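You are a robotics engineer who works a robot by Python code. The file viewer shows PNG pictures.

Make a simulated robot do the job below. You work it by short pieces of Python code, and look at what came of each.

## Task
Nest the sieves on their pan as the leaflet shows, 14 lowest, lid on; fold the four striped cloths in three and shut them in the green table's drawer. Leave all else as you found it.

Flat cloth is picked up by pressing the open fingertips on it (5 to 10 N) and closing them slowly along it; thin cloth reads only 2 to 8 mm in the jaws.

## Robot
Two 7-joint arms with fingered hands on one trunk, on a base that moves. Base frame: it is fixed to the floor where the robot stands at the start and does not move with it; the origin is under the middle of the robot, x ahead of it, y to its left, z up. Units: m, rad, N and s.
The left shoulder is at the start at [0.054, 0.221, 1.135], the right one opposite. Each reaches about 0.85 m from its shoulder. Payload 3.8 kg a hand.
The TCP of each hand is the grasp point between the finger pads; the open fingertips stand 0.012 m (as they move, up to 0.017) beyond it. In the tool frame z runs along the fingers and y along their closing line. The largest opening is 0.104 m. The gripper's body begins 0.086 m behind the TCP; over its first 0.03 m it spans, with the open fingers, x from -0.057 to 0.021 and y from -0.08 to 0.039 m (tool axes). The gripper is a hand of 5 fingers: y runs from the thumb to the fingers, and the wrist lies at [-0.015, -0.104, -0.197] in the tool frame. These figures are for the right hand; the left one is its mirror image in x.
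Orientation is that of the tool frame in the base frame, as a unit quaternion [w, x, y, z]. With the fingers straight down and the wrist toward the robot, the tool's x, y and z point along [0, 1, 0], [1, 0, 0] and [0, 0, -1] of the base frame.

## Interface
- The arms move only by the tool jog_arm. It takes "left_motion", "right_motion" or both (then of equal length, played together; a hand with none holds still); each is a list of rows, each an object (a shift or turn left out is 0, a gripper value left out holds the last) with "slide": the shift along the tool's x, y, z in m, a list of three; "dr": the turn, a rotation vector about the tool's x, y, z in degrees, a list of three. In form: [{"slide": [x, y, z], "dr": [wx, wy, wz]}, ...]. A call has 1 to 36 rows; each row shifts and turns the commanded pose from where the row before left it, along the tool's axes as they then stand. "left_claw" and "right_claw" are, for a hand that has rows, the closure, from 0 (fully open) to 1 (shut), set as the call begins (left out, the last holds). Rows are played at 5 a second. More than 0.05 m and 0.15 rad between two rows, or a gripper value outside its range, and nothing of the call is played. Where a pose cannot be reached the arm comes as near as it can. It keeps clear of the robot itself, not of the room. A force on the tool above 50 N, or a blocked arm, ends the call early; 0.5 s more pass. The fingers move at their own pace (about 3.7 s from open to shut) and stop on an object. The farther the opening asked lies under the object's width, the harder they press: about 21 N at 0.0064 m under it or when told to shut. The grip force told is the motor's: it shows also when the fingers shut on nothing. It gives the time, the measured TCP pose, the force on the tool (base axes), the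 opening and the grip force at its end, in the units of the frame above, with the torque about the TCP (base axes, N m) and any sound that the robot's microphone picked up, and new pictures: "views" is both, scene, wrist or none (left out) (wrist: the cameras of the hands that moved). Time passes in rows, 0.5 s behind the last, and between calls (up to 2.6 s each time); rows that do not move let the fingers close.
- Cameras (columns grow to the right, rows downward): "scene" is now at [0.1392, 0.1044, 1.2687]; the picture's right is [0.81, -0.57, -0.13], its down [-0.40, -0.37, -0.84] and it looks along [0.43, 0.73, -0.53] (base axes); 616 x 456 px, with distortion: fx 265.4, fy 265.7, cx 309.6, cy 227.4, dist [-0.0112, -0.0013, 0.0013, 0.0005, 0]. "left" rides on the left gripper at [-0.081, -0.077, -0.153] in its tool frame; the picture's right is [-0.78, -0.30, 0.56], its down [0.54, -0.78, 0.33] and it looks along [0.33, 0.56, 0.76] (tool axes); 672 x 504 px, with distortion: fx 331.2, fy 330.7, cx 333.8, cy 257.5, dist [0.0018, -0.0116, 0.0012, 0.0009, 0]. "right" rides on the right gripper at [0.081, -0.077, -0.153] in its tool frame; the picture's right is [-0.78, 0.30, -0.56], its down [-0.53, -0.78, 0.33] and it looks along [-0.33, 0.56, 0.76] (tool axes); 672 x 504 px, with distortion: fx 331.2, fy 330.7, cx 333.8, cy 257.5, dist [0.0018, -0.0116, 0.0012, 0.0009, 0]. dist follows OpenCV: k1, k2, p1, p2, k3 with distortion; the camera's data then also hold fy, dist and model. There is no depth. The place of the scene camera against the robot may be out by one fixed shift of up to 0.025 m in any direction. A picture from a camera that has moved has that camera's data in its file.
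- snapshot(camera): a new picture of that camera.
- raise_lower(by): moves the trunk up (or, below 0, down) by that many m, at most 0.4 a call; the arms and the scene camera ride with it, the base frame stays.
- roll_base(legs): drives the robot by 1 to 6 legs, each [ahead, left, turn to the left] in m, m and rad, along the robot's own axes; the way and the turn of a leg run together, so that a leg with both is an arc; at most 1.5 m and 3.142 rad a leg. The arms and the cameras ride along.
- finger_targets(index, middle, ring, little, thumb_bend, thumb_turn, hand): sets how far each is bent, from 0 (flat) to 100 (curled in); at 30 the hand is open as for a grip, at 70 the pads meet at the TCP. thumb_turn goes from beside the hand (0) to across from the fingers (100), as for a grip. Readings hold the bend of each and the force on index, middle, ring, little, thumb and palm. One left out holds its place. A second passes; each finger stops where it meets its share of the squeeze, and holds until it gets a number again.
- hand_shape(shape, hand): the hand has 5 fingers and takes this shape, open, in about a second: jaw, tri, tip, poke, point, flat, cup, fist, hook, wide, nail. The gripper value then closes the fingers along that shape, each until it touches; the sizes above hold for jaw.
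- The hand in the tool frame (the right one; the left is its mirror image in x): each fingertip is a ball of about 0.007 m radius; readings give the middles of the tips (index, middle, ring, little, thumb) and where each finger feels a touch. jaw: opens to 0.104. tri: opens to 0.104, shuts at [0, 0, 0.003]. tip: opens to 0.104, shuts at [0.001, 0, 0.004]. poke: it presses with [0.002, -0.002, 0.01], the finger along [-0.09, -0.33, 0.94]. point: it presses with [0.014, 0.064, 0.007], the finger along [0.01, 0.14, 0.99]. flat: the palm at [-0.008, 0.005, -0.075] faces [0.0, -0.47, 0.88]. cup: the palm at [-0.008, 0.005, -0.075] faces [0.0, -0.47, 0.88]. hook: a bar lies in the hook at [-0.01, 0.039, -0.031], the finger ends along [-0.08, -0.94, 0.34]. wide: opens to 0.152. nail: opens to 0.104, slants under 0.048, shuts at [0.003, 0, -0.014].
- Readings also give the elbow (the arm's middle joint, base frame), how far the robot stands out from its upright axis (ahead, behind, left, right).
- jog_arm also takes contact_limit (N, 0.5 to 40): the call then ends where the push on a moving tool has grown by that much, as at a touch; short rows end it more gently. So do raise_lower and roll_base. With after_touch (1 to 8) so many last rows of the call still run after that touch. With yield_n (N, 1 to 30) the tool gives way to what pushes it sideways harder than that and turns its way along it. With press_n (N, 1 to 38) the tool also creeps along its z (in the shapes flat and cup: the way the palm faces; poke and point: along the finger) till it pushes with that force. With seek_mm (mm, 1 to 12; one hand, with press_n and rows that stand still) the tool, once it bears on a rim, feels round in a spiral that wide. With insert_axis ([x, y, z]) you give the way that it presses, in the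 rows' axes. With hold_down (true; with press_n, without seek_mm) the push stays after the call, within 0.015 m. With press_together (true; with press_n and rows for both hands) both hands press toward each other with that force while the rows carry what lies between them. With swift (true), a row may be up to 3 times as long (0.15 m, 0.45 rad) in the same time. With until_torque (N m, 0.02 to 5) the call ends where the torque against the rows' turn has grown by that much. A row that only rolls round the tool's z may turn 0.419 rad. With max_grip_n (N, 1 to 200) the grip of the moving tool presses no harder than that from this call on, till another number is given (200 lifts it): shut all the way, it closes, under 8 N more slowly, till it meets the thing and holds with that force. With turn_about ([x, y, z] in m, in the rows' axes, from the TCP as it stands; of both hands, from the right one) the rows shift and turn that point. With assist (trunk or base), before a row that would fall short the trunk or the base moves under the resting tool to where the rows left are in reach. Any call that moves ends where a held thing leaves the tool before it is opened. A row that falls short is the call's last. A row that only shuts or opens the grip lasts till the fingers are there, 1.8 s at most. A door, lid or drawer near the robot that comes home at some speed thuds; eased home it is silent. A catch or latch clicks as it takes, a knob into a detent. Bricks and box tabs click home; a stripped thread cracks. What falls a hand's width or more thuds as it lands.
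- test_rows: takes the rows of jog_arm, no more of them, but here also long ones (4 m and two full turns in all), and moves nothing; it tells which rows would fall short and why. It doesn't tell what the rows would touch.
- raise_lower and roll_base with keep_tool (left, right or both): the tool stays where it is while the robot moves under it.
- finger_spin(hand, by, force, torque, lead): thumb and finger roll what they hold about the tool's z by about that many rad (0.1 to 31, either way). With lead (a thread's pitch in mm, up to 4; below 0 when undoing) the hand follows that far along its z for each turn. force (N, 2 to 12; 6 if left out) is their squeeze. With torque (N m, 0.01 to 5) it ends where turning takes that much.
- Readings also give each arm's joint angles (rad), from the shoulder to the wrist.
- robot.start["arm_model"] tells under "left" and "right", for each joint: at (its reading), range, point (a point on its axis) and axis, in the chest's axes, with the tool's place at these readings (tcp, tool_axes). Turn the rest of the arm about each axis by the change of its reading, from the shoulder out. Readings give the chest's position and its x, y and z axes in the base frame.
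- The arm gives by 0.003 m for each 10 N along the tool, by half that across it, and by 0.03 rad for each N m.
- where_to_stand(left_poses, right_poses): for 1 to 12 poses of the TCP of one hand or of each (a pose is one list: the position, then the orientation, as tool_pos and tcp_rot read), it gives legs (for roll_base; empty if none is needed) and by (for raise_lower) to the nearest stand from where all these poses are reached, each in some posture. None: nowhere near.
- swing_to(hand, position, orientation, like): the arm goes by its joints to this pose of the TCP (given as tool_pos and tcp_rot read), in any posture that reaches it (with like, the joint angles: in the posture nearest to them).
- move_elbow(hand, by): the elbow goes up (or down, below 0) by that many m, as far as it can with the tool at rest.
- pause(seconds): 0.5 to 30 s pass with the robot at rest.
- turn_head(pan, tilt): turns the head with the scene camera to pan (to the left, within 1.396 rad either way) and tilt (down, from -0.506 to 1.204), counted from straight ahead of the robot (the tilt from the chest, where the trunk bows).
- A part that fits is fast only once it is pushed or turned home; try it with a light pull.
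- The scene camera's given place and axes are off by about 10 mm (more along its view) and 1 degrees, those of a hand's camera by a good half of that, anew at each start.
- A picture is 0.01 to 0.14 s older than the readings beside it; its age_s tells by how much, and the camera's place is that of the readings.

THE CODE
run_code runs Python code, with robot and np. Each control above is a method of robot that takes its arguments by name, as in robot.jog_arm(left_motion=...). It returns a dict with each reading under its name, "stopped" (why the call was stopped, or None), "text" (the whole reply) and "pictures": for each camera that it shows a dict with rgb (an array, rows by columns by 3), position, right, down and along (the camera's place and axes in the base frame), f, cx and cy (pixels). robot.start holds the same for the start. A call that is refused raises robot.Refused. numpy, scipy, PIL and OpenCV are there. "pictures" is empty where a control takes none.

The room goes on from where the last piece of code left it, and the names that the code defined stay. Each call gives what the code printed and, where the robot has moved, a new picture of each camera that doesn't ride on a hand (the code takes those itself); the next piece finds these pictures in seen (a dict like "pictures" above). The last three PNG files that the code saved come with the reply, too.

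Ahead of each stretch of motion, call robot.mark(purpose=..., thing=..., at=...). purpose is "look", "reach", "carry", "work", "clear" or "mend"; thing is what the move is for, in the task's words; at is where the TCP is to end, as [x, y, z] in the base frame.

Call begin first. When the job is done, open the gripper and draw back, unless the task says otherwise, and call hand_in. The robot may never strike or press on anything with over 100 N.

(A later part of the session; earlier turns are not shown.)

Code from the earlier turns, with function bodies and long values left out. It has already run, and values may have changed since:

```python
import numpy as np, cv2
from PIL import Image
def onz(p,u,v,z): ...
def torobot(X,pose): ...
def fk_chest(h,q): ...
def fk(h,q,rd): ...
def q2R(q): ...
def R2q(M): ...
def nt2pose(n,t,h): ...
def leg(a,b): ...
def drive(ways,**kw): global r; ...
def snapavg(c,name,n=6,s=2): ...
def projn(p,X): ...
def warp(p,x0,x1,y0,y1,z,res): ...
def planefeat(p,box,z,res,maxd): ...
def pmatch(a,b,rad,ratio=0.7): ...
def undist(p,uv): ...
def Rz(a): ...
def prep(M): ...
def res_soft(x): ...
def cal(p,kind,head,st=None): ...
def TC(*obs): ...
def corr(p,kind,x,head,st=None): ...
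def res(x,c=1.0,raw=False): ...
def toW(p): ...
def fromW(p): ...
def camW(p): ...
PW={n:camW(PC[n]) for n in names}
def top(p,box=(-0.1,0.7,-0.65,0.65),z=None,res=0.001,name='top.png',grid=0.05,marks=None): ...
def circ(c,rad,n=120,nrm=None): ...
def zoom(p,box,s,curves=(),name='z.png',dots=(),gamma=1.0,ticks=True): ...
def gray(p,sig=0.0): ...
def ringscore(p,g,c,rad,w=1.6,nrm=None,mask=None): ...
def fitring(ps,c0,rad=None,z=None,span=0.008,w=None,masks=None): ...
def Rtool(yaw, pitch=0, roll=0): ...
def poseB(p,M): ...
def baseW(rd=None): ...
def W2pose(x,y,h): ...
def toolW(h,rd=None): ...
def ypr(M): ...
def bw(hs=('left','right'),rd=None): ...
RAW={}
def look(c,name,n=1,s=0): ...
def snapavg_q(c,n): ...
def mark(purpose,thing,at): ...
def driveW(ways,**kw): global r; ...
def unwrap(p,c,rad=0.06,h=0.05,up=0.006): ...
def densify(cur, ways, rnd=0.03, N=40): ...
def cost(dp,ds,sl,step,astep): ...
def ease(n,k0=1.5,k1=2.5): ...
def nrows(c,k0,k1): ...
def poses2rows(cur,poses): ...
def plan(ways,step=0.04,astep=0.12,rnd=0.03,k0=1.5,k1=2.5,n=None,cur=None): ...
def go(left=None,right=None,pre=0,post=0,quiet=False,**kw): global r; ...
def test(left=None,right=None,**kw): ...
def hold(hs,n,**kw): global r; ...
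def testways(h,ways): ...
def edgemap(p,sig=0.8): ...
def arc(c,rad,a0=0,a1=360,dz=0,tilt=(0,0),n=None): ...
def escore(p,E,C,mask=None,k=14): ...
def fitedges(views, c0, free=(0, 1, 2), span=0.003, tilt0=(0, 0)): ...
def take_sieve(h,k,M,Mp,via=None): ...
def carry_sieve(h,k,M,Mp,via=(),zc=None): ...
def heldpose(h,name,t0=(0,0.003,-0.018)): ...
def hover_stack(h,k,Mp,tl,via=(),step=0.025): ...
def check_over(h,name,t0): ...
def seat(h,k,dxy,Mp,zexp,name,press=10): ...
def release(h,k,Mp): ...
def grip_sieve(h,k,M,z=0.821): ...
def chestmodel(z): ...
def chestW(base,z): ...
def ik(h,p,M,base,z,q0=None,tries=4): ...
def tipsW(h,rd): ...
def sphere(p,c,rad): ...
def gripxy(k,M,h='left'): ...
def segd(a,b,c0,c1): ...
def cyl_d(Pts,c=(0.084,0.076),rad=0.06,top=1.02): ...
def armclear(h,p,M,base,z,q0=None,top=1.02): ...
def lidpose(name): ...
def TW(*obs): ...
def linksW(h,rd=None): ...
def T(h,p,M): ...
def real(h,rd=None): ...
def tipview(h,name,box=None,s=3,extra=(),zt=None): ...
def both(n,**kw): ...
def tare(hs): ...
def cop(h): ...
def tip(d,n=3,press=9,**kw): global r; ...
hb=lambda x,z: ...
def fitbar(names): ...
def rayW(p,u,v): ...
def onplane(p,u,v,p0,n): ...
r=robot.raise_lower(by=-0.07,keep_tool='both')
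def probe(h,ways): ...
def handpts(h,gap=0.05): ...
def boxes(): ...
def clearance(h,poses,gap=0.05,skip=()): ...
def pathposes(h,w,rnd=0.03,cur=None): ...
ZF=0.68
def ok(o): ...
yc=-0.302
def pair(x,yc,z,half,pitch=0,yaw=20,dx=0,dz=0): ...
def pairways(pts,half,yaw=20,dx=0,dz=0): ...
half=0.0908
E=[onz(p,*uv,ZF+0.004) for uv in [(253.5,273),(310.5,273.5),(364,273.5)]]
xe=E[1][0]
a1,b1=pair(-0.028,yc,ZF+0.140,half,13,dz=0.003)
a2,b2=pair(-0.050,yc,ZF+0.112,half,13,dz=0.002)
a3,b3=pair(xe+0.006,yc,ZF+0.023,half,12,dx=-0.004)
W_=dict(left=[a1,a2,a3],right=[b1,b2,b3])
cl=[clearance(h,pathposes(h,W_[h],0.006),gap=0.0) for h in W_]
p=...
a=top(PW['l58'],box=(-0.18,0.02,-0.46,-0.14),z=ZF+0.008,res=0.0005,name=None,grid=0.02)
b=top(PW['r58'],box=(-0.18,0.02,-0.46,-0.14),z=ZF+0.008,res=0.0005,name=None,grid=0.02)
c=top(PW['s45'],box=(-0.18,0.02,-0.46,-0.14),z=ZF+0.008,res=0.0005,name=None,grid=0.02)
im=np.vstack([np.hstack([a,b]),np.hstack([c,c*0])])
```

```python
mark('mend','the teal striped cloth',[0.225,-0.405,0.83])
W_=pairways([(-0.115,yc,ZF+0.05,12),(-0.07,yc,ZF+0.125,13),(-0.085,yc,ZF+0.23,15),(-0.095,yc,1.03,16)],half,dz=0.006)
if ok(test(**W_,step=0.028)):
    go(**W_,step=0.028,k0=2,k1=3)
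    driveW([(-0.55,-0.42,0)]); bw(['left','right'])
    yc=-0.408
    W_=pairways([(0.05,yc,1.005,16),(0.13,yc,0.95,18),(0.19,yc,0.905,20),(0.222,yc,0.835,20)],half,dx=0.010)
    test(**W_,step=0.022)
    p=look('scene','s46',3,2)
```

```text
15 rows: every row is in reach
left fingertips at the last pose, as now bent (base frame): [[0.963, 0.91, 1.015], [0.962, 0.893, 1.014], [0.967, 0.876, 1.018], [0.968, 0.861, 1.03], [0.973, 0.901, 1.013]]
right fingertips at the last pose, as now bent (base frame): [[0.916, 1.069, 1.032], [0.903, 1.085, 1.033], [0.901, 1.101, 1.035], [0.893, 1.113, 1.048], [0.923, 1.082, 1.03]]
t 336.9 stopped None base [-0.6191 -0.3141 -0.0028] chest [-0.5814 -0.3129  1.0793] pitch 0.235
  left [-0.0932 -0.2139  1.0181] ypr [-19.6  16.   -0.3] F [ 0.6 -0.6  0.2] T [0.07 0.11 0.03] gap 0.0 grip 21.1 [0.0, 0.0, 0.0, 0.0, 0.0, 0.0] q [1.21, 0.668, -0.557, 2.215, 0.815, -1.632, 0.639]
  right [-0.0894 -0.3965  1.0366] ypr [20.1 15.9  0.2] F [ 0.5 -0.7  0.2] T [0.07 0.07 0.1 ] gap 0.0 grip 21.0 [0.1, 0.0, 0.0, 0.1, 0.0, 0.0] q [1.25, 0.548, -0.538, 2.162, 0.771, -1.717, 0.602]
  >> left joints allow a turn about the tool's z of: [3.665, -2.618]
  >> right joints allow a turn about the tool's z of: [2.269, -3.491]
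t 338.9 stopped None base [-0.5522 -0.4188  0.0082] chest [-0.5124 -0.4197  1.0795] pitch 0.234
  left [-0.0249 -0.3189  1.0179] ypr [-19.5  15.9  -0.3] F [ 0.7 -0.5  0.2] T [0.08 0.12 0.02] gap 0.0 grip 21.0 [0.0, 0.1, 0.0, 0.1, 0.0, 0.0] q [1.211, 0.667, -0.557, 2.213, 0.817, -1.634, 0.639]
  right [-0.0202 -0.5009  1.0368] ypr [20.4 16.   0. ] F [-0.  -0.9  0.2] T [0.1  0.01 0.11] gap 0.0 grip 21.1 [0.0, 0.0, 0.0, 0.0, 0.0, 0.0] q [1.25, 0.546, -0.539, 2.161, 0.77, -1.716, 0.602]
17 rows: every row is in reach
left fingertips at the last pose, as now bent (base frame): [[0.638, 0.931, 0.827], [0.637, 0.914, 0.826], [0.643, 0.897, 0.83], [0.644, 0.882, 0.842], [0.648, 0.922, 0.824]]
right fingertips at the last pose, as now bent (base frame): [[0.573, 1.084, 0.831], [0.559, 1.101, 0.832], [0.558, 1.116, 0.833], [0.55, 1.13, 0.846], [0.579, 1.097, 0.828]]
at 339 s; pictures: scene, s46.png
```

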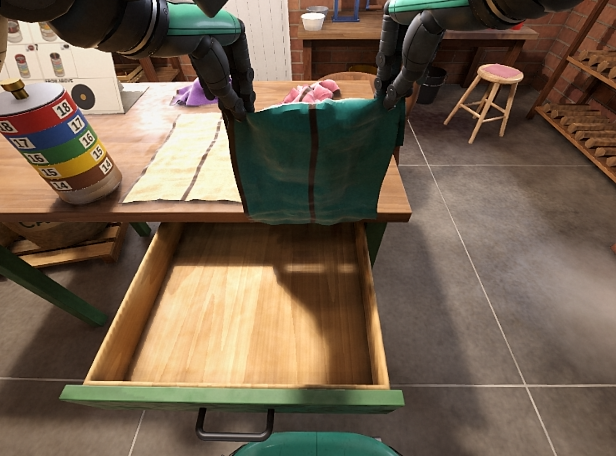

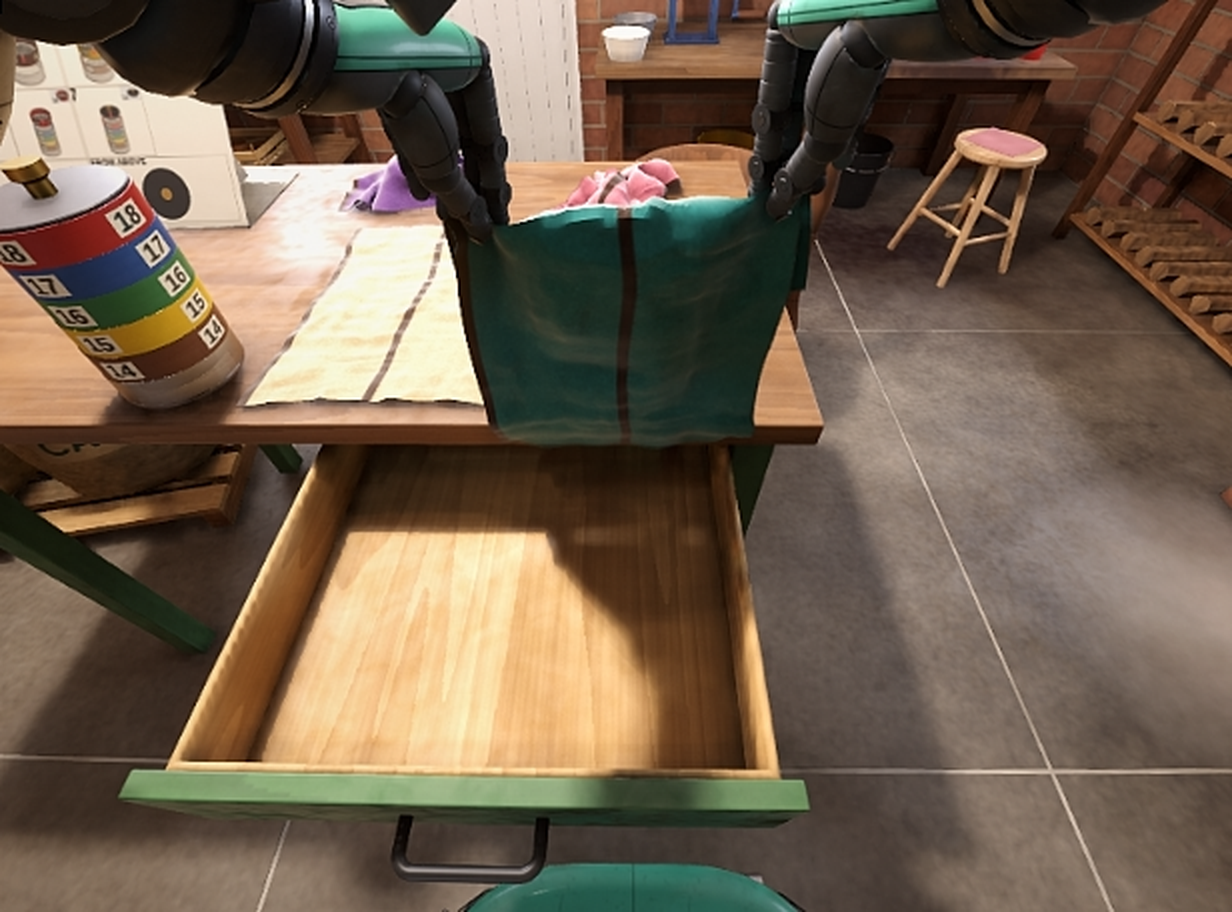

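```python
W_=pairways([(0.05,yc,1.000,16),(0.13,yc,0.95,18),(0.195,yc,0.905,20),(0.228,yc,0.835,20)],half,dx=0.010,dz=0.003)
if ok(test(**W_,step=0.022)):
    go(**W_,step=0.022,k0=1.5,k1=2)
    p=look('scene','s47',3,2)
    top(p,box=(-0.08,0.35,-0.62,-0.2),res=0.0005,name='top.png',grid=0.02)
```

```text
17 rows: every row is in reach
left fingertips at the last pose, as now bent (base frame): [[0.632, 0.929, 0.824], [0.632, 0.912, 0.823], [0.637, 0.896, 0.827], [0.638, 0.881, 0.839], [0.642, 0.921, 0.821]]
right fingertips at the last pose, as now bent (base frame): [[0.567, 1.083, 0.834], [0.553, 1.1, 0.835], [0.552, 1.115, 0.836], [0.545, 1.128, 0.849], [0.574, 1.096, 0.831]]
t 344.2 stopped None base [-0.5522 -0.4188  0.0082] chest [-0.512  -0.4202  1.0794] pitch 0.235
  left [ 0.2191 -0.3209  0.8261] ypr [-20.1  20.2   0. ] F [ 0.8 -1.1  0.5] T [0.07 0.14 0.03] gap 0.0 grip 20.8 [0.1, 0.0, 0.0, 0.0, 0.0, 0.0] q [1.19, 0.333, -0.735, 1.15, 0.642, -0.796, 0.161]
  right [ 0.2435 -0.5035  0.8375] ypr [20.1 19.9  0. ] F [ 0.4 -0.6  0.5] T [0.12 0.07 0.16] gap 0.0 grip 21.2 [0.1, 0.0, 0.0, 0.0, 0.0, 0.0] q [1.265, 0.223, -0.688, 0.974, 0.632, -0.789, 0.084]
  >> left joints allow a turn about the tool's z of: [0.873, -1.571]
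  >> right joints allow a turn about the tool's z of: [1.222, -0.698]
at 344 s; pictures: scene, s47.png, top.png
```

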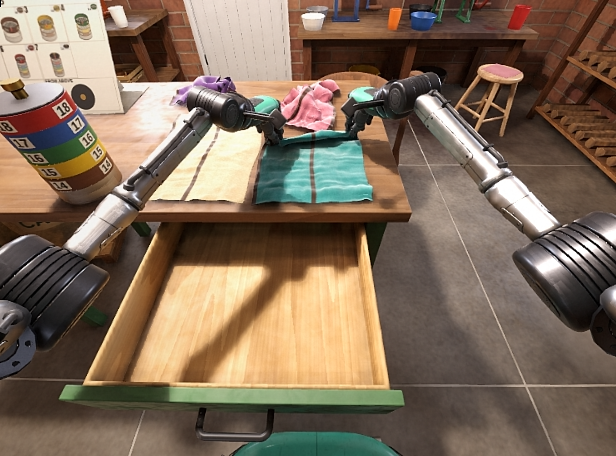

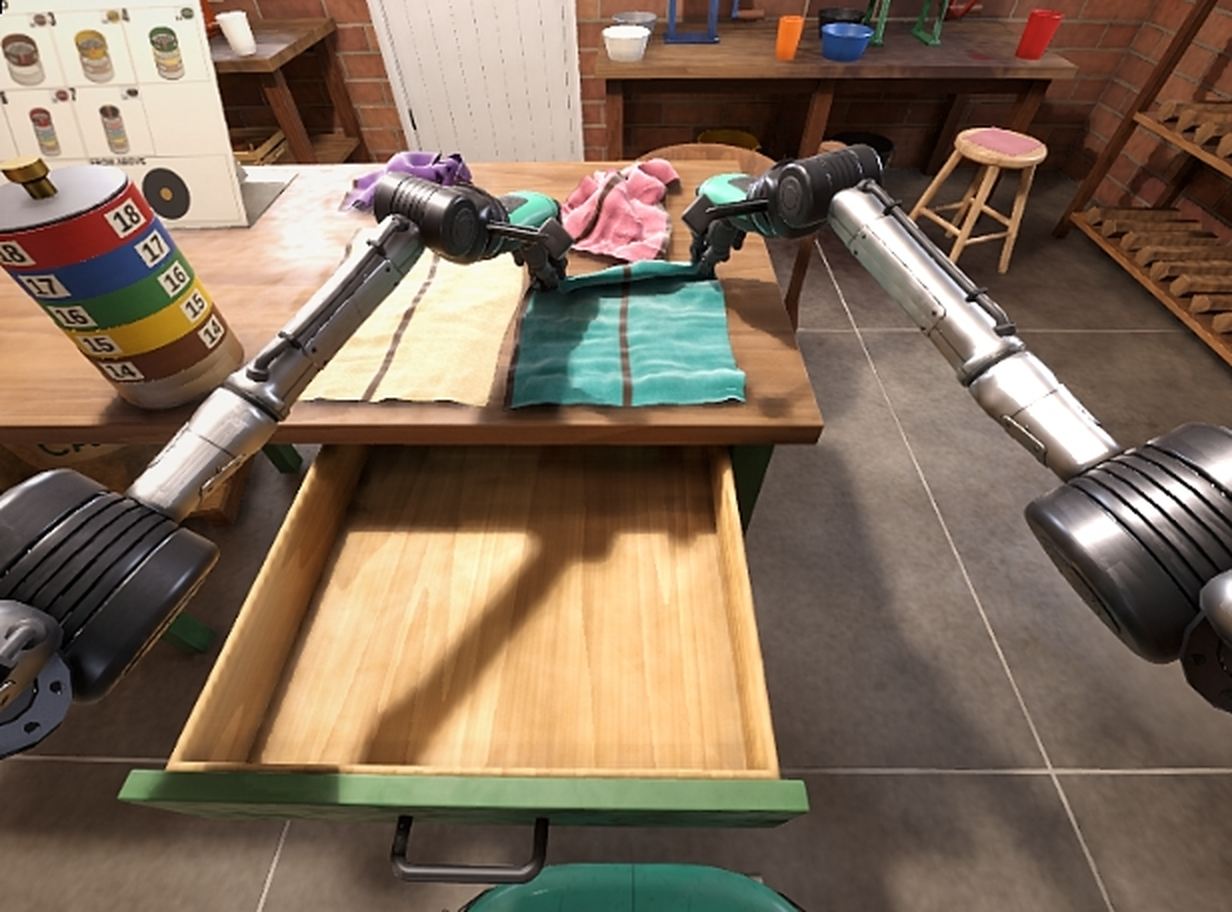

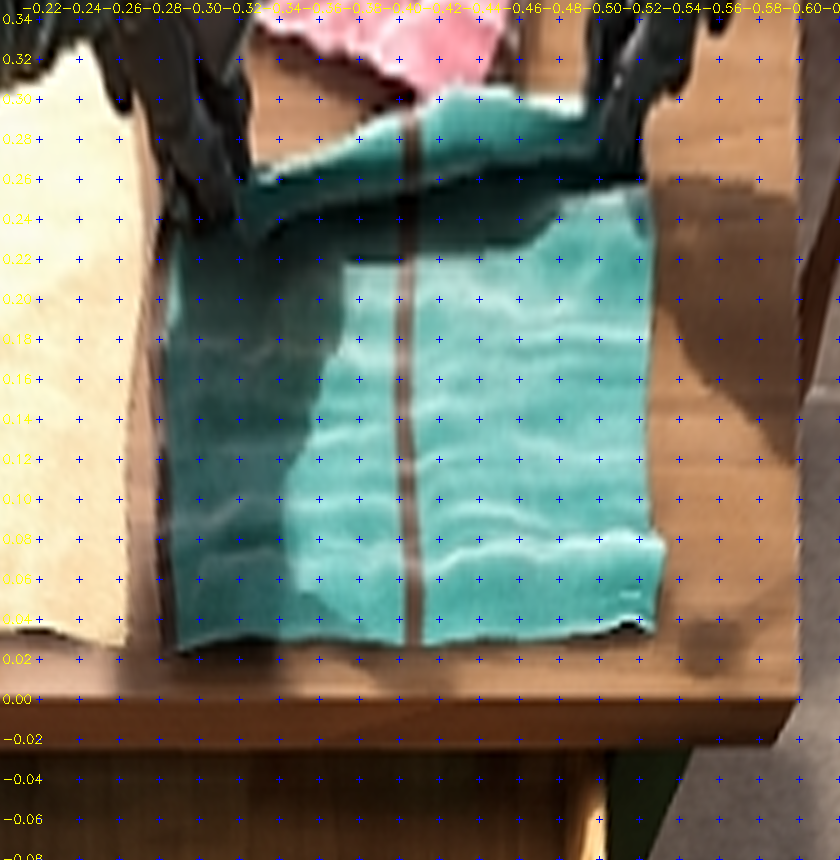

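```python
hold(['left','right'],2,left_claw=0.7,right_claw=0.7)
ML_=Rtool(-20,-0.4); MR_=Rtool(20,-0.3)
wl=[T('left',[0.218,-0.317,0.875],Rtool(-20,14)),T('left',[0.150,-0.311,0.865],ML_),T('left',[0.148,-0.311,0.821],ML_)]
wr=[T('right',[0.238,-0.498,0.88],Rtool(20,14)),T('right',[0.148,-0.496,0.865],MR_),T('right',[0.145,-0.496,0.821],MR_)]
mark('reach','the teal striped cloth',[0.147,-0.403,0.815])
if ok(test(left=wl,right=wr,rnd=0.02,step=0.03)):
    go(left=wl,right=wr,rnd=0.02,step=0.03,left_claw=0.58,right_claw=0.58)
    both('59'); p=look('scene','s48',3,0); top(p,box=(-0.08,0.35,-0.62,-0.2),res=0.0005,name='top.png',grid=0.02)
```

```text
t 345.5 stopped None base [-0.5522 -0.4188  0.0082] chest [-0.512  -0.4202  1.0793] pitch 0.235
  left [ 0.2191 -0.3205  0.8261] ypr [-20.1  20.2   0. ] F [ 0.5 -0.4  0.3] T [0.06 0.08 0.02] gap 0.032 grip 0.0 [0.0, 0.0, 0.1, 0.0, 0.0, 0.1] q [1.19, 0.333, -0.735, 1.15, 0.642, -0.796, 0.161]
  right [ 0.2435 -0.5037  0.8375] ypr [19.9 19.9  0.1] F [ 0.4 -1.3  0.3] T [0.13 0.05 0.15] gap 0.0292 grip 0.0 [0.0, 0.0, 0.1, 0.0, 0.0, 0.0] q [1.265, 0.225, -0.688, 0.976, 0.63, -0.789, 0.086]
  >> left_mean force: [-0.83, 0.42, 0.33]
  >> right_mean force: [-0.64, 1.0, 0.49]
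  >> left joints allow a turn about the tool's z of: [0.873, -1.571]
  >> right joints allow a turn about the tool's z of: [1.222, -0.698]
8 rows: every row is in reach
left fingertips at the last pose, as now bent (base frame): [[0.688, 0.943, 0.811], [0.687, 0.926, 0.811], [0.685, 0.91, 0.815], [0.682, 0.895, 0.827], [0.734, 0.934, 0.813]]
right fingertips at the last pose, as now bent (base frame): [[0.643, 1.096, 0.816], [0.633, 1.11, 0.816], [0.624, 1.123, 0.82], [0.613, 1.135, 0.832], [0.677, 1.128, 0.817]]
t 348.1 stopped None base [-0.5522 -0.4188  0.0082] chest [-0.5119 -0.4202  1.0789] pitch 0.235
  left [ 0.1473 -0.314   0.8153] ypr [-19.7  -0.7   0.1] F [ 0.7 -0.3  0.3] T [ 0.05  0.12 -0.01] gap 0.0435 grip 0.1 [0.0, 0.0, 0.1, 0.0, 0.0, 0.0] q [1.251, 0.372, -0.799, 1.257, 0.74, -1.236, 0.232]
  right [ 0.1497 -0.4994  0.82  ] ypr [20.1 -0.4  0. ] F [-0.1  0.1  0.1] T [-0.01 -0.01  0.  ] gap 0.0435 grip 0.0 [0.0, 0.1, 0.0, 0.0, 0.0, 0.0] q [1.246, 0.3, -0.764, 1.232, 0.675, -1.26, 0.239]
  >> left joints allow a turn about the tool's z of: [1.047, -1.571]
  >> right joints allow a turn about the tool's z of: [1.571, -0.873]
at 348 s; pictures: scene, z1.png, top.png
```

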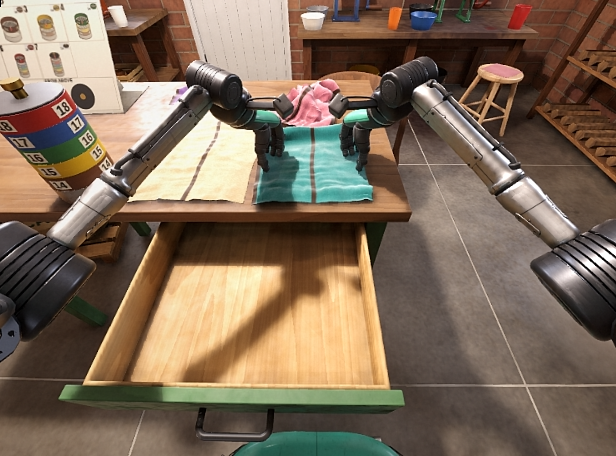

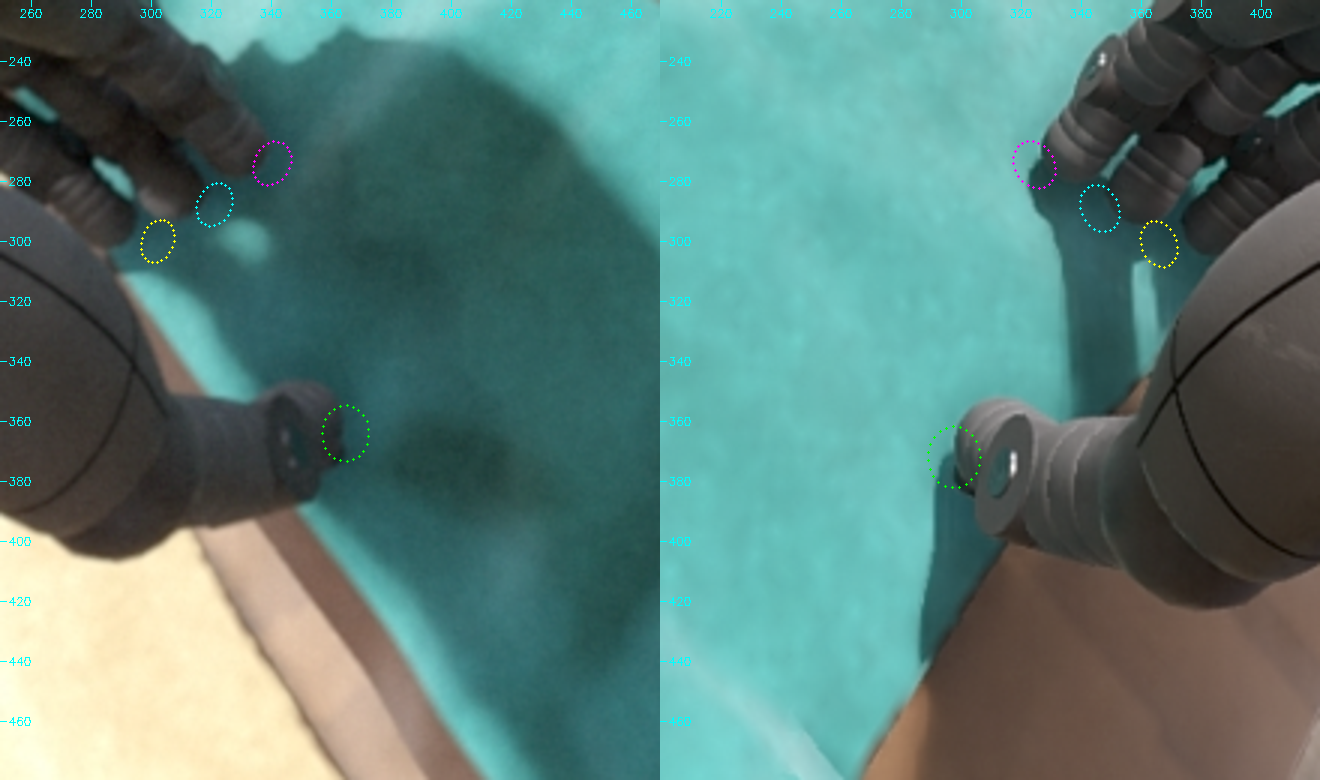

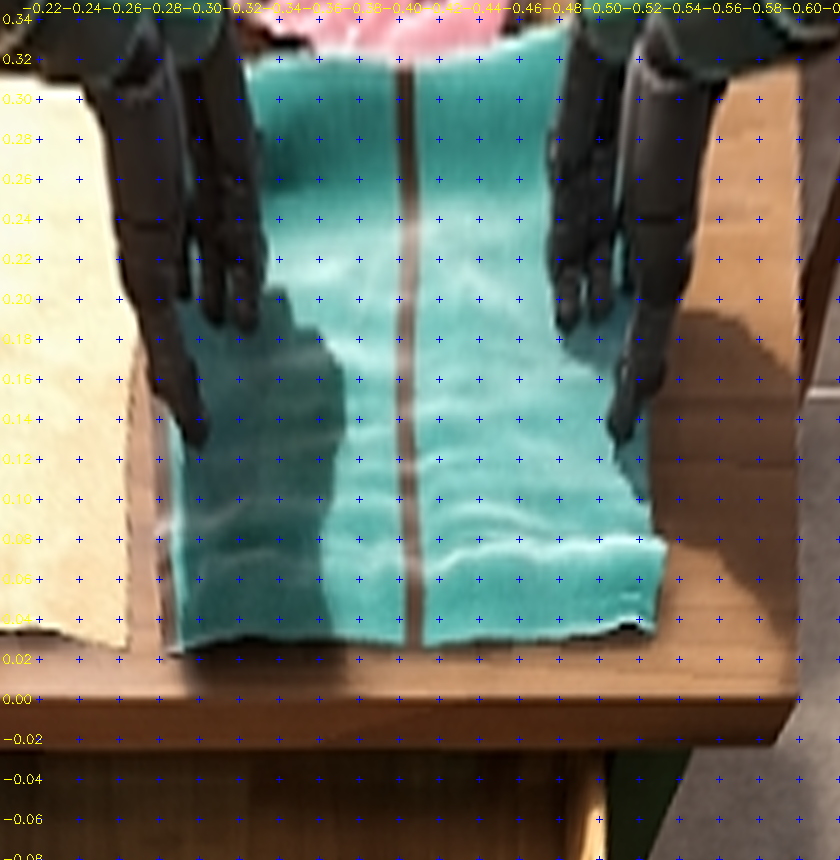

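```python
def pinch(hs,lim=0.012):
    tare(hs); hold(hs,4,press_n=9)
    c={h:cop(h) for h in hs}
    for _ in range(2):
        d={h:float(np.clip(c[h][1]*1000*0.026,-0.8,0.8)) for h in hs}
        if all(abs(c[h][1])<lim for h in hs): break
        c=tip(d)
    hold(hs,9,press_n=9,**{h+'_claw':1 for h in hs})
    for h in hs: print(h,r[h+'_fingertips'])
pinch(['left','right'])
both('60'); p=look('scene','s49',3,0); top(p,box=(-0.08,0.35,-0.62,-0.2),res=0.0005,name='top.png',grid=0.02)
```

```text
t 349.5 stopped None base [-0.5522 -0.4188  0.0082] chest [-0.5141 -0.4201  1.0793] pitch 0.233
  left [ 0.147  -0.3142  0.811 ] ypr [-19.7  -0.2   0.2] F [1.1 0.5 7.5] T [0.07 0.05 0.01] gap 0.0439 grip 0.0 [0.0, 0.1, 0.1, 0.0, 0.0, 0.1] q [1.241, 0.37, -0.801, 1.25, 0.735, -1.218, 0.23]
  right [ 0.149  -0.4997  0.8157] ypr [19.9  0.1 -0.1] F [ 0.2 -0.9  9.9] T [-0.06  0.16  0.  ] gap 0.0439 grip 0.1 [0.0, 0.0, 0.0, 0.0, 0.1, 0.0] q [1.237, 0.3, -0.764, 1.227, 0.67, -1.243, 0.237]
  >> left_mean force: [-0.96, -0.4, 4.56]
  >> right_mean force: [-0.38, 0.28, 5.1]
  >> left joints allow a turn about the tool's z of: [0.873, -1.571]
  >> right joints allow a turn about the tool's z of: [1.571, -0.873]
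left F [0.3359 0.8409 7.2   ] centre of pressure in tool x,y (mm) [3.4 7.9] gap 0.0439
right F [ 0.2425 -1.0006  9.8   ] centre of pressure in tool x,y (mm) [  2.5 -17.7] gap 0.0439
left F [-0.236   0.2726  8.4   ] centre of pressure in tool x,y (mm) [10.  -6.3] gap 0.0435
right F [ 0.8409 -0.3359  6.9   ] centre of pressure in tool x,y (mm) [-3.9 13.3] gap 0.0445
left F [0.5618 0.1561 7.6   ] centre of pressure in tool x,y (mm) [9.  2.6] gap 0.0442
right F [-1.3661  0.6883 10.2   ] centre of pressure in tool x,y (mm) [-4.9  8.1] gap 0.0428
t 355.4 stopped None base [-0.5522 -0.4188  0.0082] chest [-0.5142 -0.4199  1.0792] pitch 0.233
  left [ 0.1467 -0.3151  0.8111] ypr [-19.7  -0.2  -0. ] F [ 1.7 -1.1  8.9] T [0.02 0.16 0.  ] gap 0.0 grip 21.2 [0.0, 0.1, 0.0, 0.1, 0.0, 0.1] q [1.239, 0.37, -0.799, 1.251, 0.735, -1.216, 0.23]
  right [ 0.1482 -0.4977  0.8158] ypr [20.1 -0.1 -0.1] F [-1.   2.4  9.1] T [-0.03  0.08  0.01] gap 0.0 grip 20.9 [0.0, 0.0, 0.0, 0.1, 0.1, 0.1] q [1.237, 0.297, -0.764, 1.225, 0.672, -1.244, 0.236]
  >> left_mean force: [-1.68, 1.14, 8.7]
  >> right_mean force: [1.7, -1.86, 8.92]
  >> left joints allow a turn about the tool's z of: [0.873, -1.571]
  >> right joints allow a turn about the tool's z of: [1.396, -0.873]
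left [[-0.0071, 0.0028, 0.0035], [0.0114, 0.0022, 0.0038], [0.0283, 0.0, 0.0001], [0.0421, 0.0022, -0.012], [0.0002, -0.008, 0.0032]]
right [[0.006, 0.0013, 0.0038], [-0.0122, 0.0015, 0.0043], [-0.0274, 0.0002, 0.0008], [-0.0437, 0.0015, -0.0129], [0.0011, -0.0127, 0.0027]]
at 355 s; pictures: scene, z1.png, top.png
```

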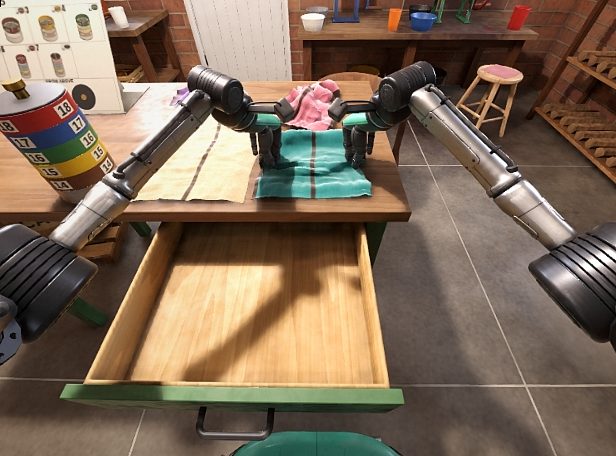

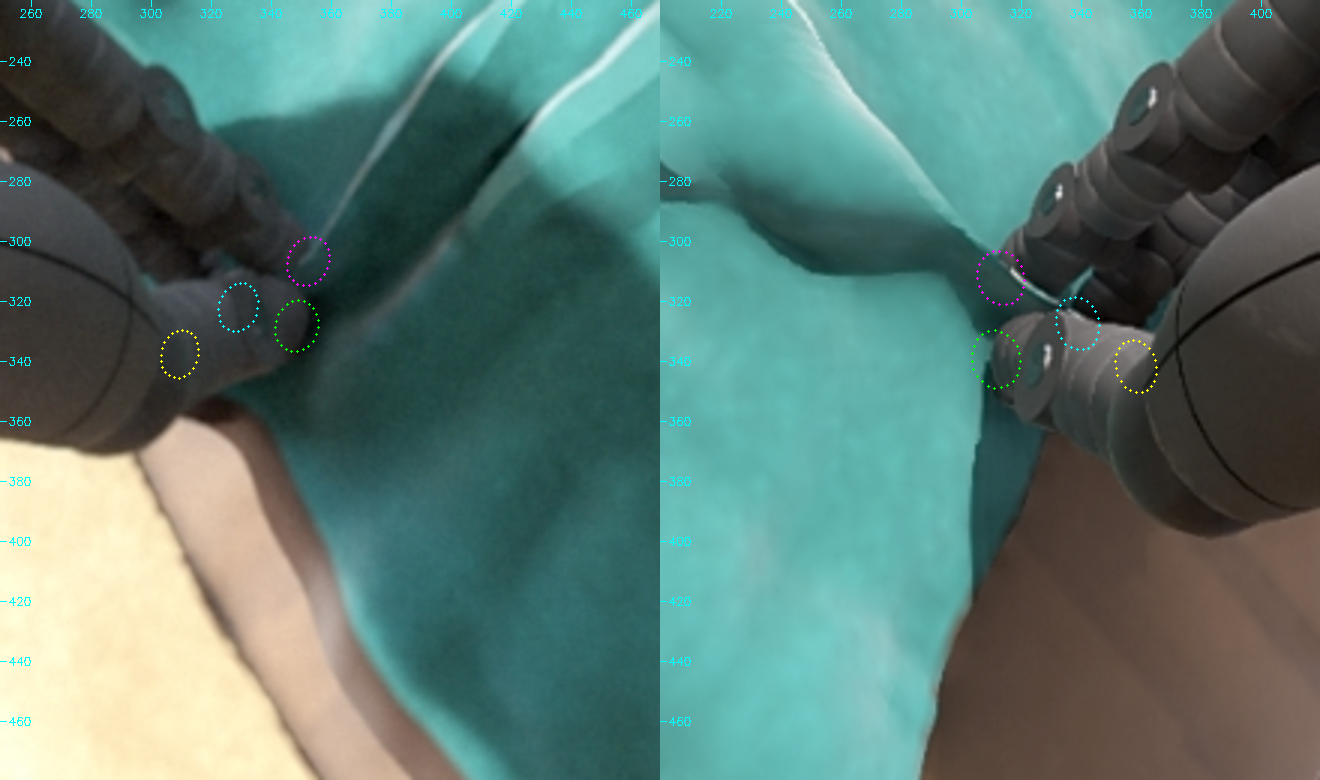

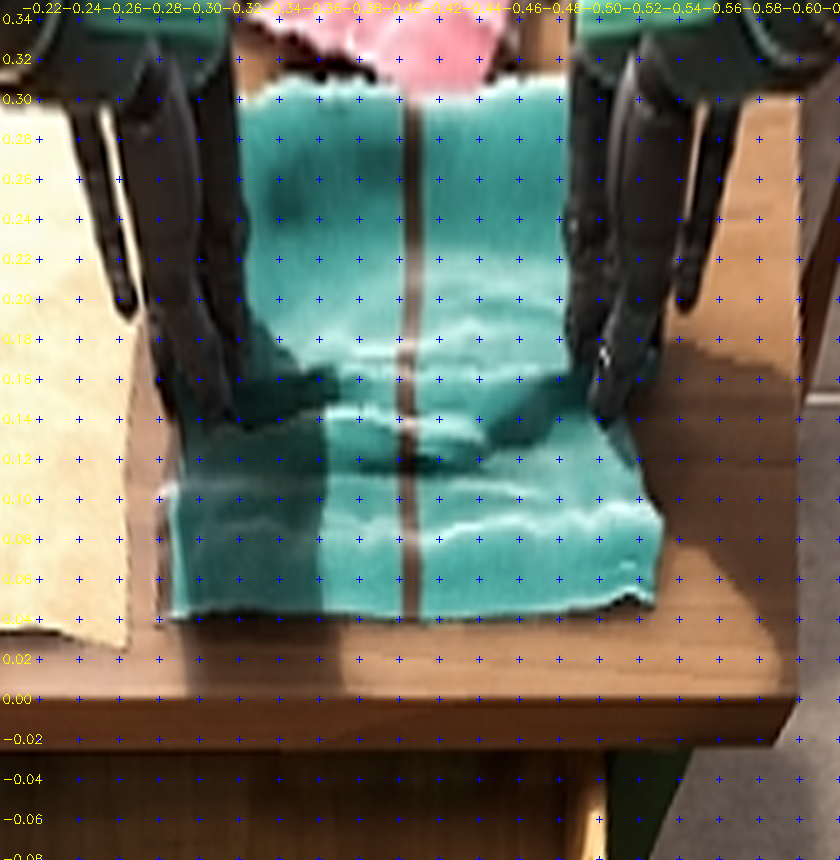

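```python
print(real('left'),real('right'))
yc=-0.403; half=0.0905
W_=pairways([(0.142,yc,0.865,0),(0.13,yc,0.96,8),(0.085,yc,1.075,18)],half)
mark('carry','the teal striped cloth',[-0.057,-0.30,0.703])
if ok(test(**W_,step=0.028)):
    go(**W_,step=0.028,k0=3,k1=3)
    p=look('scene','s50',3,2)
    a=look('left','l61',2,0); b=look('right','r61',2,0)
    Image.fromarray((255*(np.hstack([RAW['l61'][0]['rgb'],RAW['r61'][0]['rgb']])/255.)**0.65).astype(np.uint8)).save('z1.png')
```

```text
[ 0.1477 -0.3122  0.8171] [ 0.1435 -0.4935  0.8168]
12 rows: every row is in reach
left fingertips at the last pose, as now bent (base frame): [[0.764, 0.96, 1.059], [0.763, 0.942, 1.059], [0.765, 0.925, 1.062], [0.766, 0.911, 1.074], [0.774, 0.953, 1.057]]
right fingertips at the last pose, as now bent (base frame): [[0.715, 1.123, 1.064], [0.704, 1.137, 1.064], [0.697, 1.151, 1.067], [0.69, 1.165, 1.08], [0.723, 1.136, 1.061]]
t 359.2 stopped None base [-0.5522 -0.4188  0.0082] chest [-0.512  -0.4201  1.079 ] pitch 0.235
  left [ 0.0875 -0.3162  1.0612] ypr [-20.1  17.7  -0. ] F [ 0.8 -1.3  0.3] T [0.08 0.14 0.02] gap 0.0 grip 20.6 [0.0, 0.0, 0.1, 0.0, 0.0, 0.0] q [1.419, 0.504, -0.602, 1.744, 0.796, -1.499, 0.401]
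  right [ 0.0925 -0.4997  1.0672] ypr [19.8 17.5  0.4] F [ 0.2 -0.4  0. ] T [0.11 0.02 0.13] gap 0.0 grip 20.8 [0.0, 0.1, 0.0, 0.0, 0.0, 0.0] q [1.428, 0.408, -0.585, 1.703, 0.723, -1.539, 0.403]
  >> left joints allow a turn about the tool's z of: [1.92, -2.443]
  >> right joints allow a turn about the tool's z of: [2.269, -1.92]
at 360 s; pictures: scene, s50.png, z1.png
```

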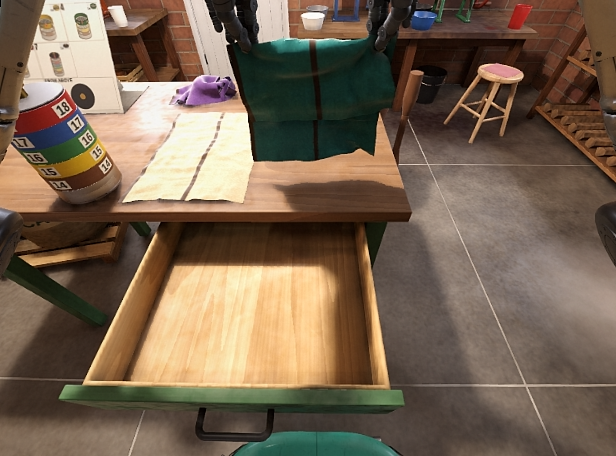

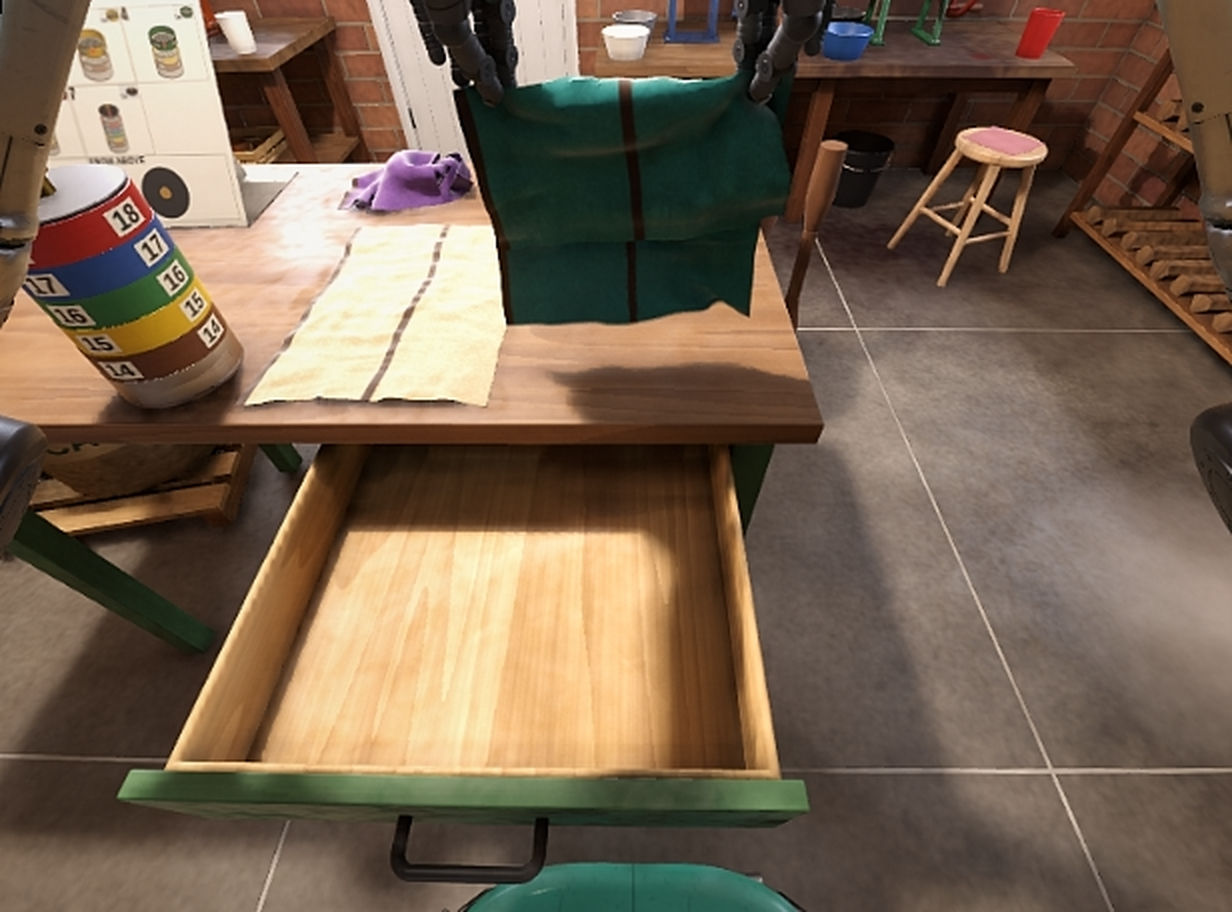

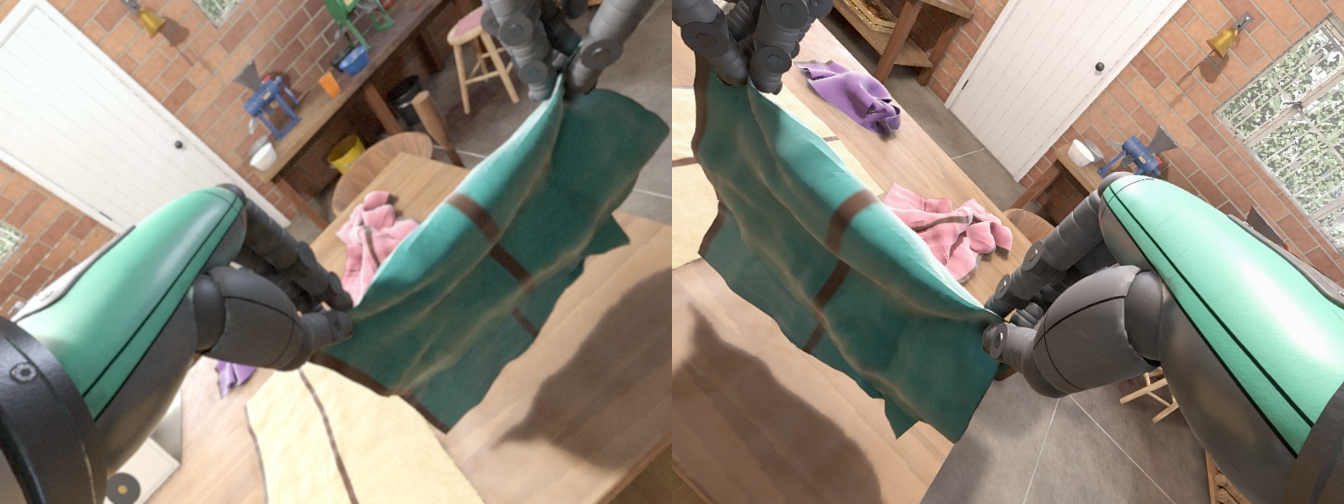

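```python
print('long l',TW(('s50',253.5,161.5),('l61',447,432),('r61',27,257)))
print('long m',TW(('s50',316.5,160),('l61',535,333),('r61',137,351)))
print('long r',TW(('s50',374.5,158),('l61',629,243),('r61',225,438)))
print('short l',TW(('s50',250,121),('l61',398,394),('r61',20,146)))
print('short m',TW(('s50',319.5,119.5),('l61',531,287),('r61',148,306)))
print('short r',TW(('s50',392,107),('r61',283,443)))
print(real('left'),real('right'))
```

```text
long l (array([ 0.0967, -0.2844,  0.849 ]), [0.0016, 0.0023, 0.0038])
long m (array([ 0.107 , -0.4134,  0.8456]), [0.0009, 0.0021, 0.0024])
long r (array([ 0.101 , -0.5309,  0.8554]), [0.0015, 0.0008, 0.001])
short l (array([ 0.0859, -0.288 ,  0.9607]), [0.0164, 0.0053, 0.0167])
short m (array([ 0.0808, -0.4153,  0.9529]), [0.0037, 0.002, 0.005])
short r (array([ 0.0683, -0.5362,  0.9779]), [0.0019, 0.0019])
[ 0.0869 -0.3127  1.0669] [ 0.0876 -0.4956  1.0673]
at 360 s; pictures: none, as the robot has not moved
```

```python
driveW([(-0.62,-0.315,0)]); bw(['left','right'])
yc=-0.300; Lh=0.222
W_=pairways([(-0.04,yc,1.06,18),(-0.042,yc,0.98,14),(-0.028,yc,ZF+Lh+0.02,12)],half)
if ok(test(**W_,step=0.025)):
    go(**W_,step=0.025,k0=3,k1=3,post=2)
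    p=look('scene','s51',3,0); zoom(p,(170,110,460,310),4,[],name='z2.png',gamma=0.7)
    a=look('left','l62',2,0); b=look('right','r62',2,0)
    Image.fromarray((255*(np.hstack([RAW['l62'][0]['rgb'],RAW['r62'][0]['rgb']])/255.)**0.65).astype(np.uint8)).save('z1.png')
```

```text
t 363.6 stopped None base [-0.6195 -0.3182 -0.0038] chest [-0.578  -0.3163  1.0789] pitch 0.235
  left [ 0.0227 -0.2163  1.062 ] ypr [-20.7  17.8  -0. ] F [ 0.9 -1.4 -0.1] T [0.05 0.11 0.01] gap 0.0 grip 21.1 [0.0, 0.1, 0.1, 0.0, 0.1, 0.1] q [1.419, 0.504, -0.602, 1.74, 0.798, -1.497, 0.4]
  right [ 0.0255 -0.4003  1.0681] ypr [19.5 17.8  0. ] F [ 0.3 -0.5  0.1] T [0.15 0.04 0.15] gap 0.0 grip 20.6 [0.0, 0.0, 0.0, 0.0, 0.0, 0.1] q [1.428, 0.41, -0.586, 1.705, 0.719, -1.538, 0.403]
10 rows: every row is in reach
left fingertips at the last pose, as now bent (base frame): [[0.902, 0.893, 0.913], [0.902, 0.875, 0.913], [0.903, 0.857, 0.916], [0.903, 0.843, 0.929], [0.913, 0.885, 0.912]]
right fingertips at the last pose, as now bent (base frame): [[0.853, 1.053, 0.918], [0.843, 1.067, 0.918], [0.836, 1.081, 0.921], [0.828, 1.095, 0.934], [0.862, 1.066, 0.916]]
t 366.4 stopped None base [-0.6194 -0.3183 -0.0038] chest [-0.5776 -0.3171  1.0789] pitch 0.235
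  left [-0.0279 -0.2135  0.9154] ypr [-20.   11.9  -0. ] F [ 0.8 -0.5  0.4] T [0.06 0.14 0.  ] gap 0.0 grip 20.9 [0.0, 0.0, 0.0, 0.0, 0.0, 0.1] q [1.056, 0.646, -0.641, 2.004, 0.693, -1.403, 0.508]
  right [-0.0222 -0.3955  0.9217] ypr [19.7 12.   0.1] F [-0.1 -0.2 -0.1] T [ 0.06 -0.03  0.03] gap 0.0 grip 20.9 [0.0, 0.0, 0.1, 0.0, 0.0, 0.0] q [1.079, 0.525, -0.648, 1.957, 0.62, -1.452, 0.499]
  >> left_mean force: [-1.03, 0.3, 0.25]
  >> right_mean force: [-0.31, 0.36, 0.06]
  >> left joints allow a turn about the tool's z of: [3.316, -1.047]
  >> right joints allow a turn about the tool's z of: [2.443, -3.316]
at 367 s; pictures: scene, z2.png, z1.png
```

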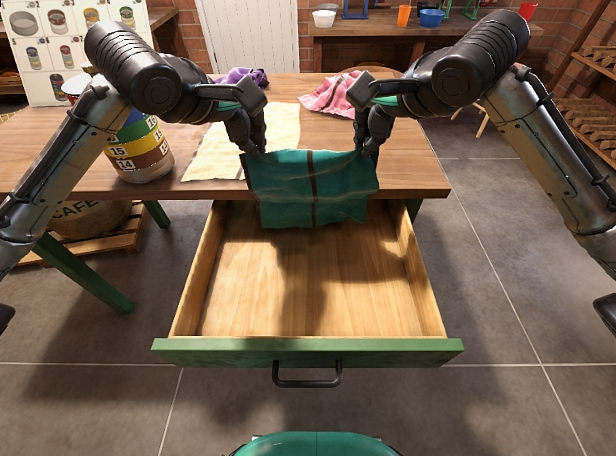

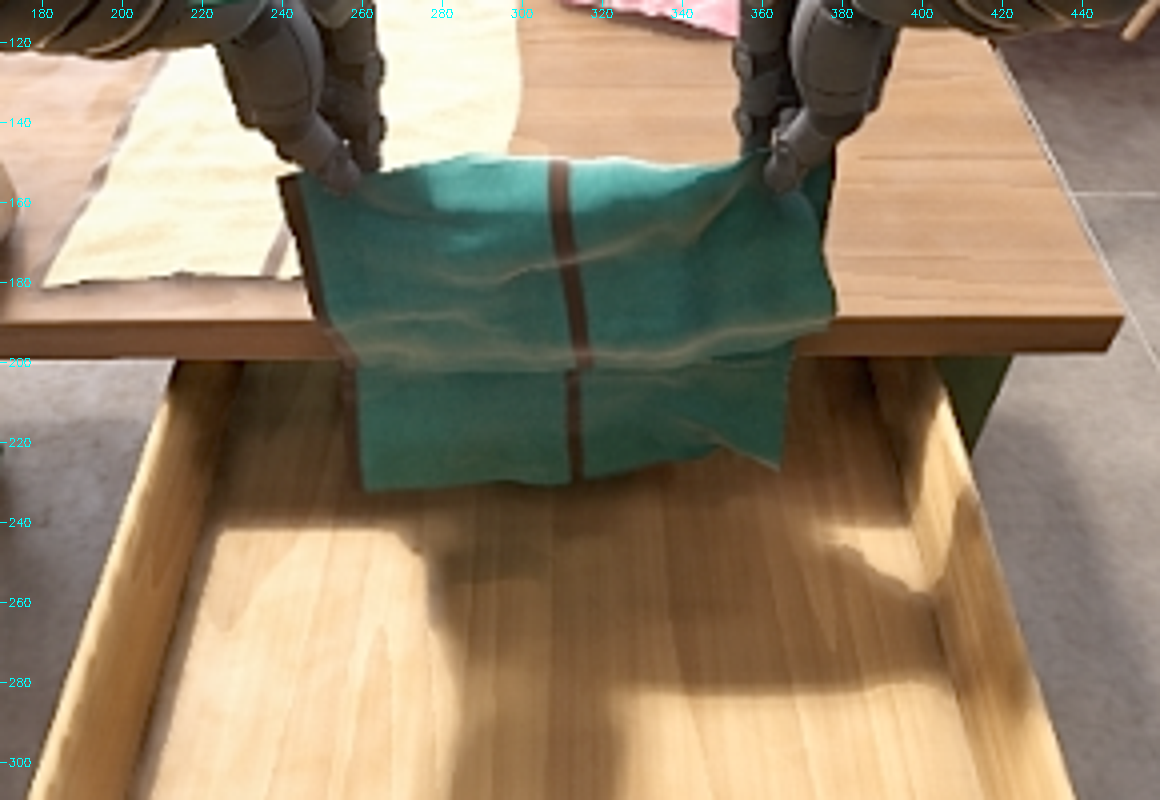

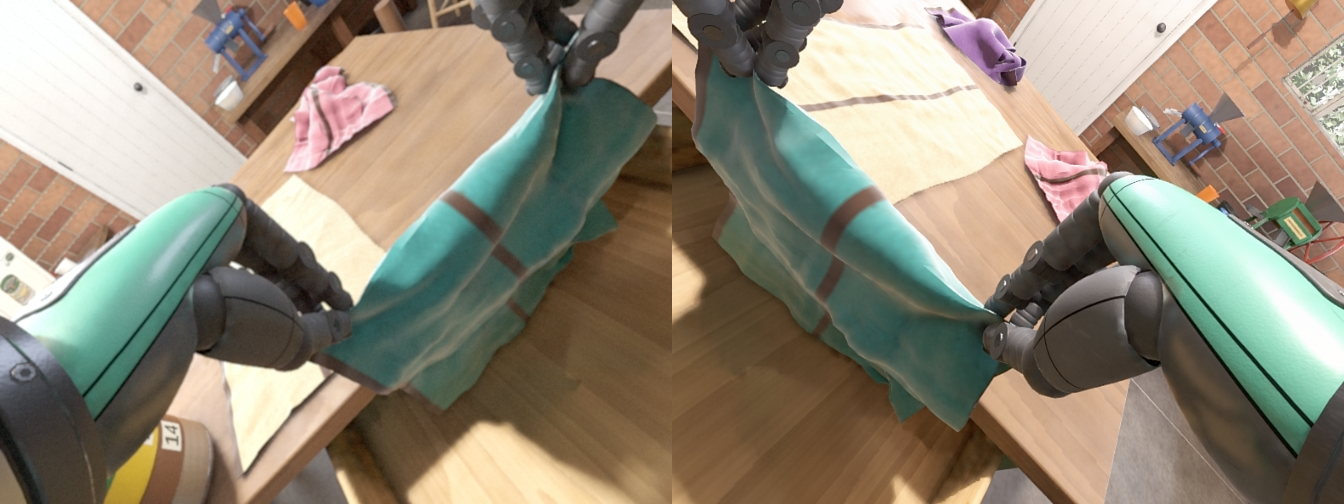

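```python
W_=pairways([(-0.048,yc,ZF+0.229,12),(-0.096,yc,ZF+0.203,11),(-0.128,yc,ZF+0.172,10),(-0.166,yc,ZF+0.130,9)],half,dz=-0.002)
mark('work','the teal striped cloth',[-0.057,yc,ZF+0.024])
if ok(test(**W_,step=0.017,rnd=0.02)):
    go(**W_,step=0.017,rnd=0.02,k0=1,k1=2)
    p=look('scene','s52',3,0); zoom(p,(170,150,460,350),4,[],name='z2.png',gamma=0.7)
    a=look('left','l63',2,0); b=look('right','r63',2,0)
    Image.fromarray((255*(np.hstack([RAW['l63'][0]['rgb'],RAW['r63'][0]['rgb']])/255.)**0.65).astype(np.uint8)).save('z1.png')
```

```text
13 rows: every row is in reach
left fingertips at the last pose, as now bent (base frame): [[1.036, 0.929, 0.803], [1.036, 0.911, 0.803], [1.037, 0.894, 0.807], [1.036, 0.88, 0.819], [1.047, 0.921, 0.803]]
right fingertips at the last pose, as now bent (base frame): [[0.988, 1.09, 0.804], [0.977, 1.105, 0.804], [0.97, 1.118, 0.806], [0.961, 1.131, 0.819], [0.996, 1.104, 0.802]]
t 369.7 stopped None base [-0.6194 -0.3183 -0.0038] chest [-0.5777 -0.3173  1.0787] pitch 0.235
  left [-0.1663 -0.2128  0.8063] ypr [-19.9   8.9  -0.2] F [ 0.8 -0.7  0.4] T [0.08 0.14 0.  ] gap 0.0 grip 20.6 [0.0, 0.0, 0.0, 0.1, 0.0, 0.0] q [0.604, 0.906, -0.688, 2.44, 0.447, -1.304, 0.764]
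  right [-0.1618 -0.3955  0.8073] ypr [20.   8.9 -0.3] F [ 0.2 -0.1  0.1] T [0.05 0.03 0.04] gap 0.0 grip 21.6 [0.0, 0.0, 0.0, 0.1, 0.1, 0.0] q [0.646, 0.761, -0.742, 2.396, 0.375, -1.389, 0.73]
  >> left joints allow a turn about the tool's z of: [4.014, -0.873]
  >> right joints allow a turn about the tool's z of: [0.873, -4.014]
at 370 s; pictures: scene, z2.png, z1.png
```

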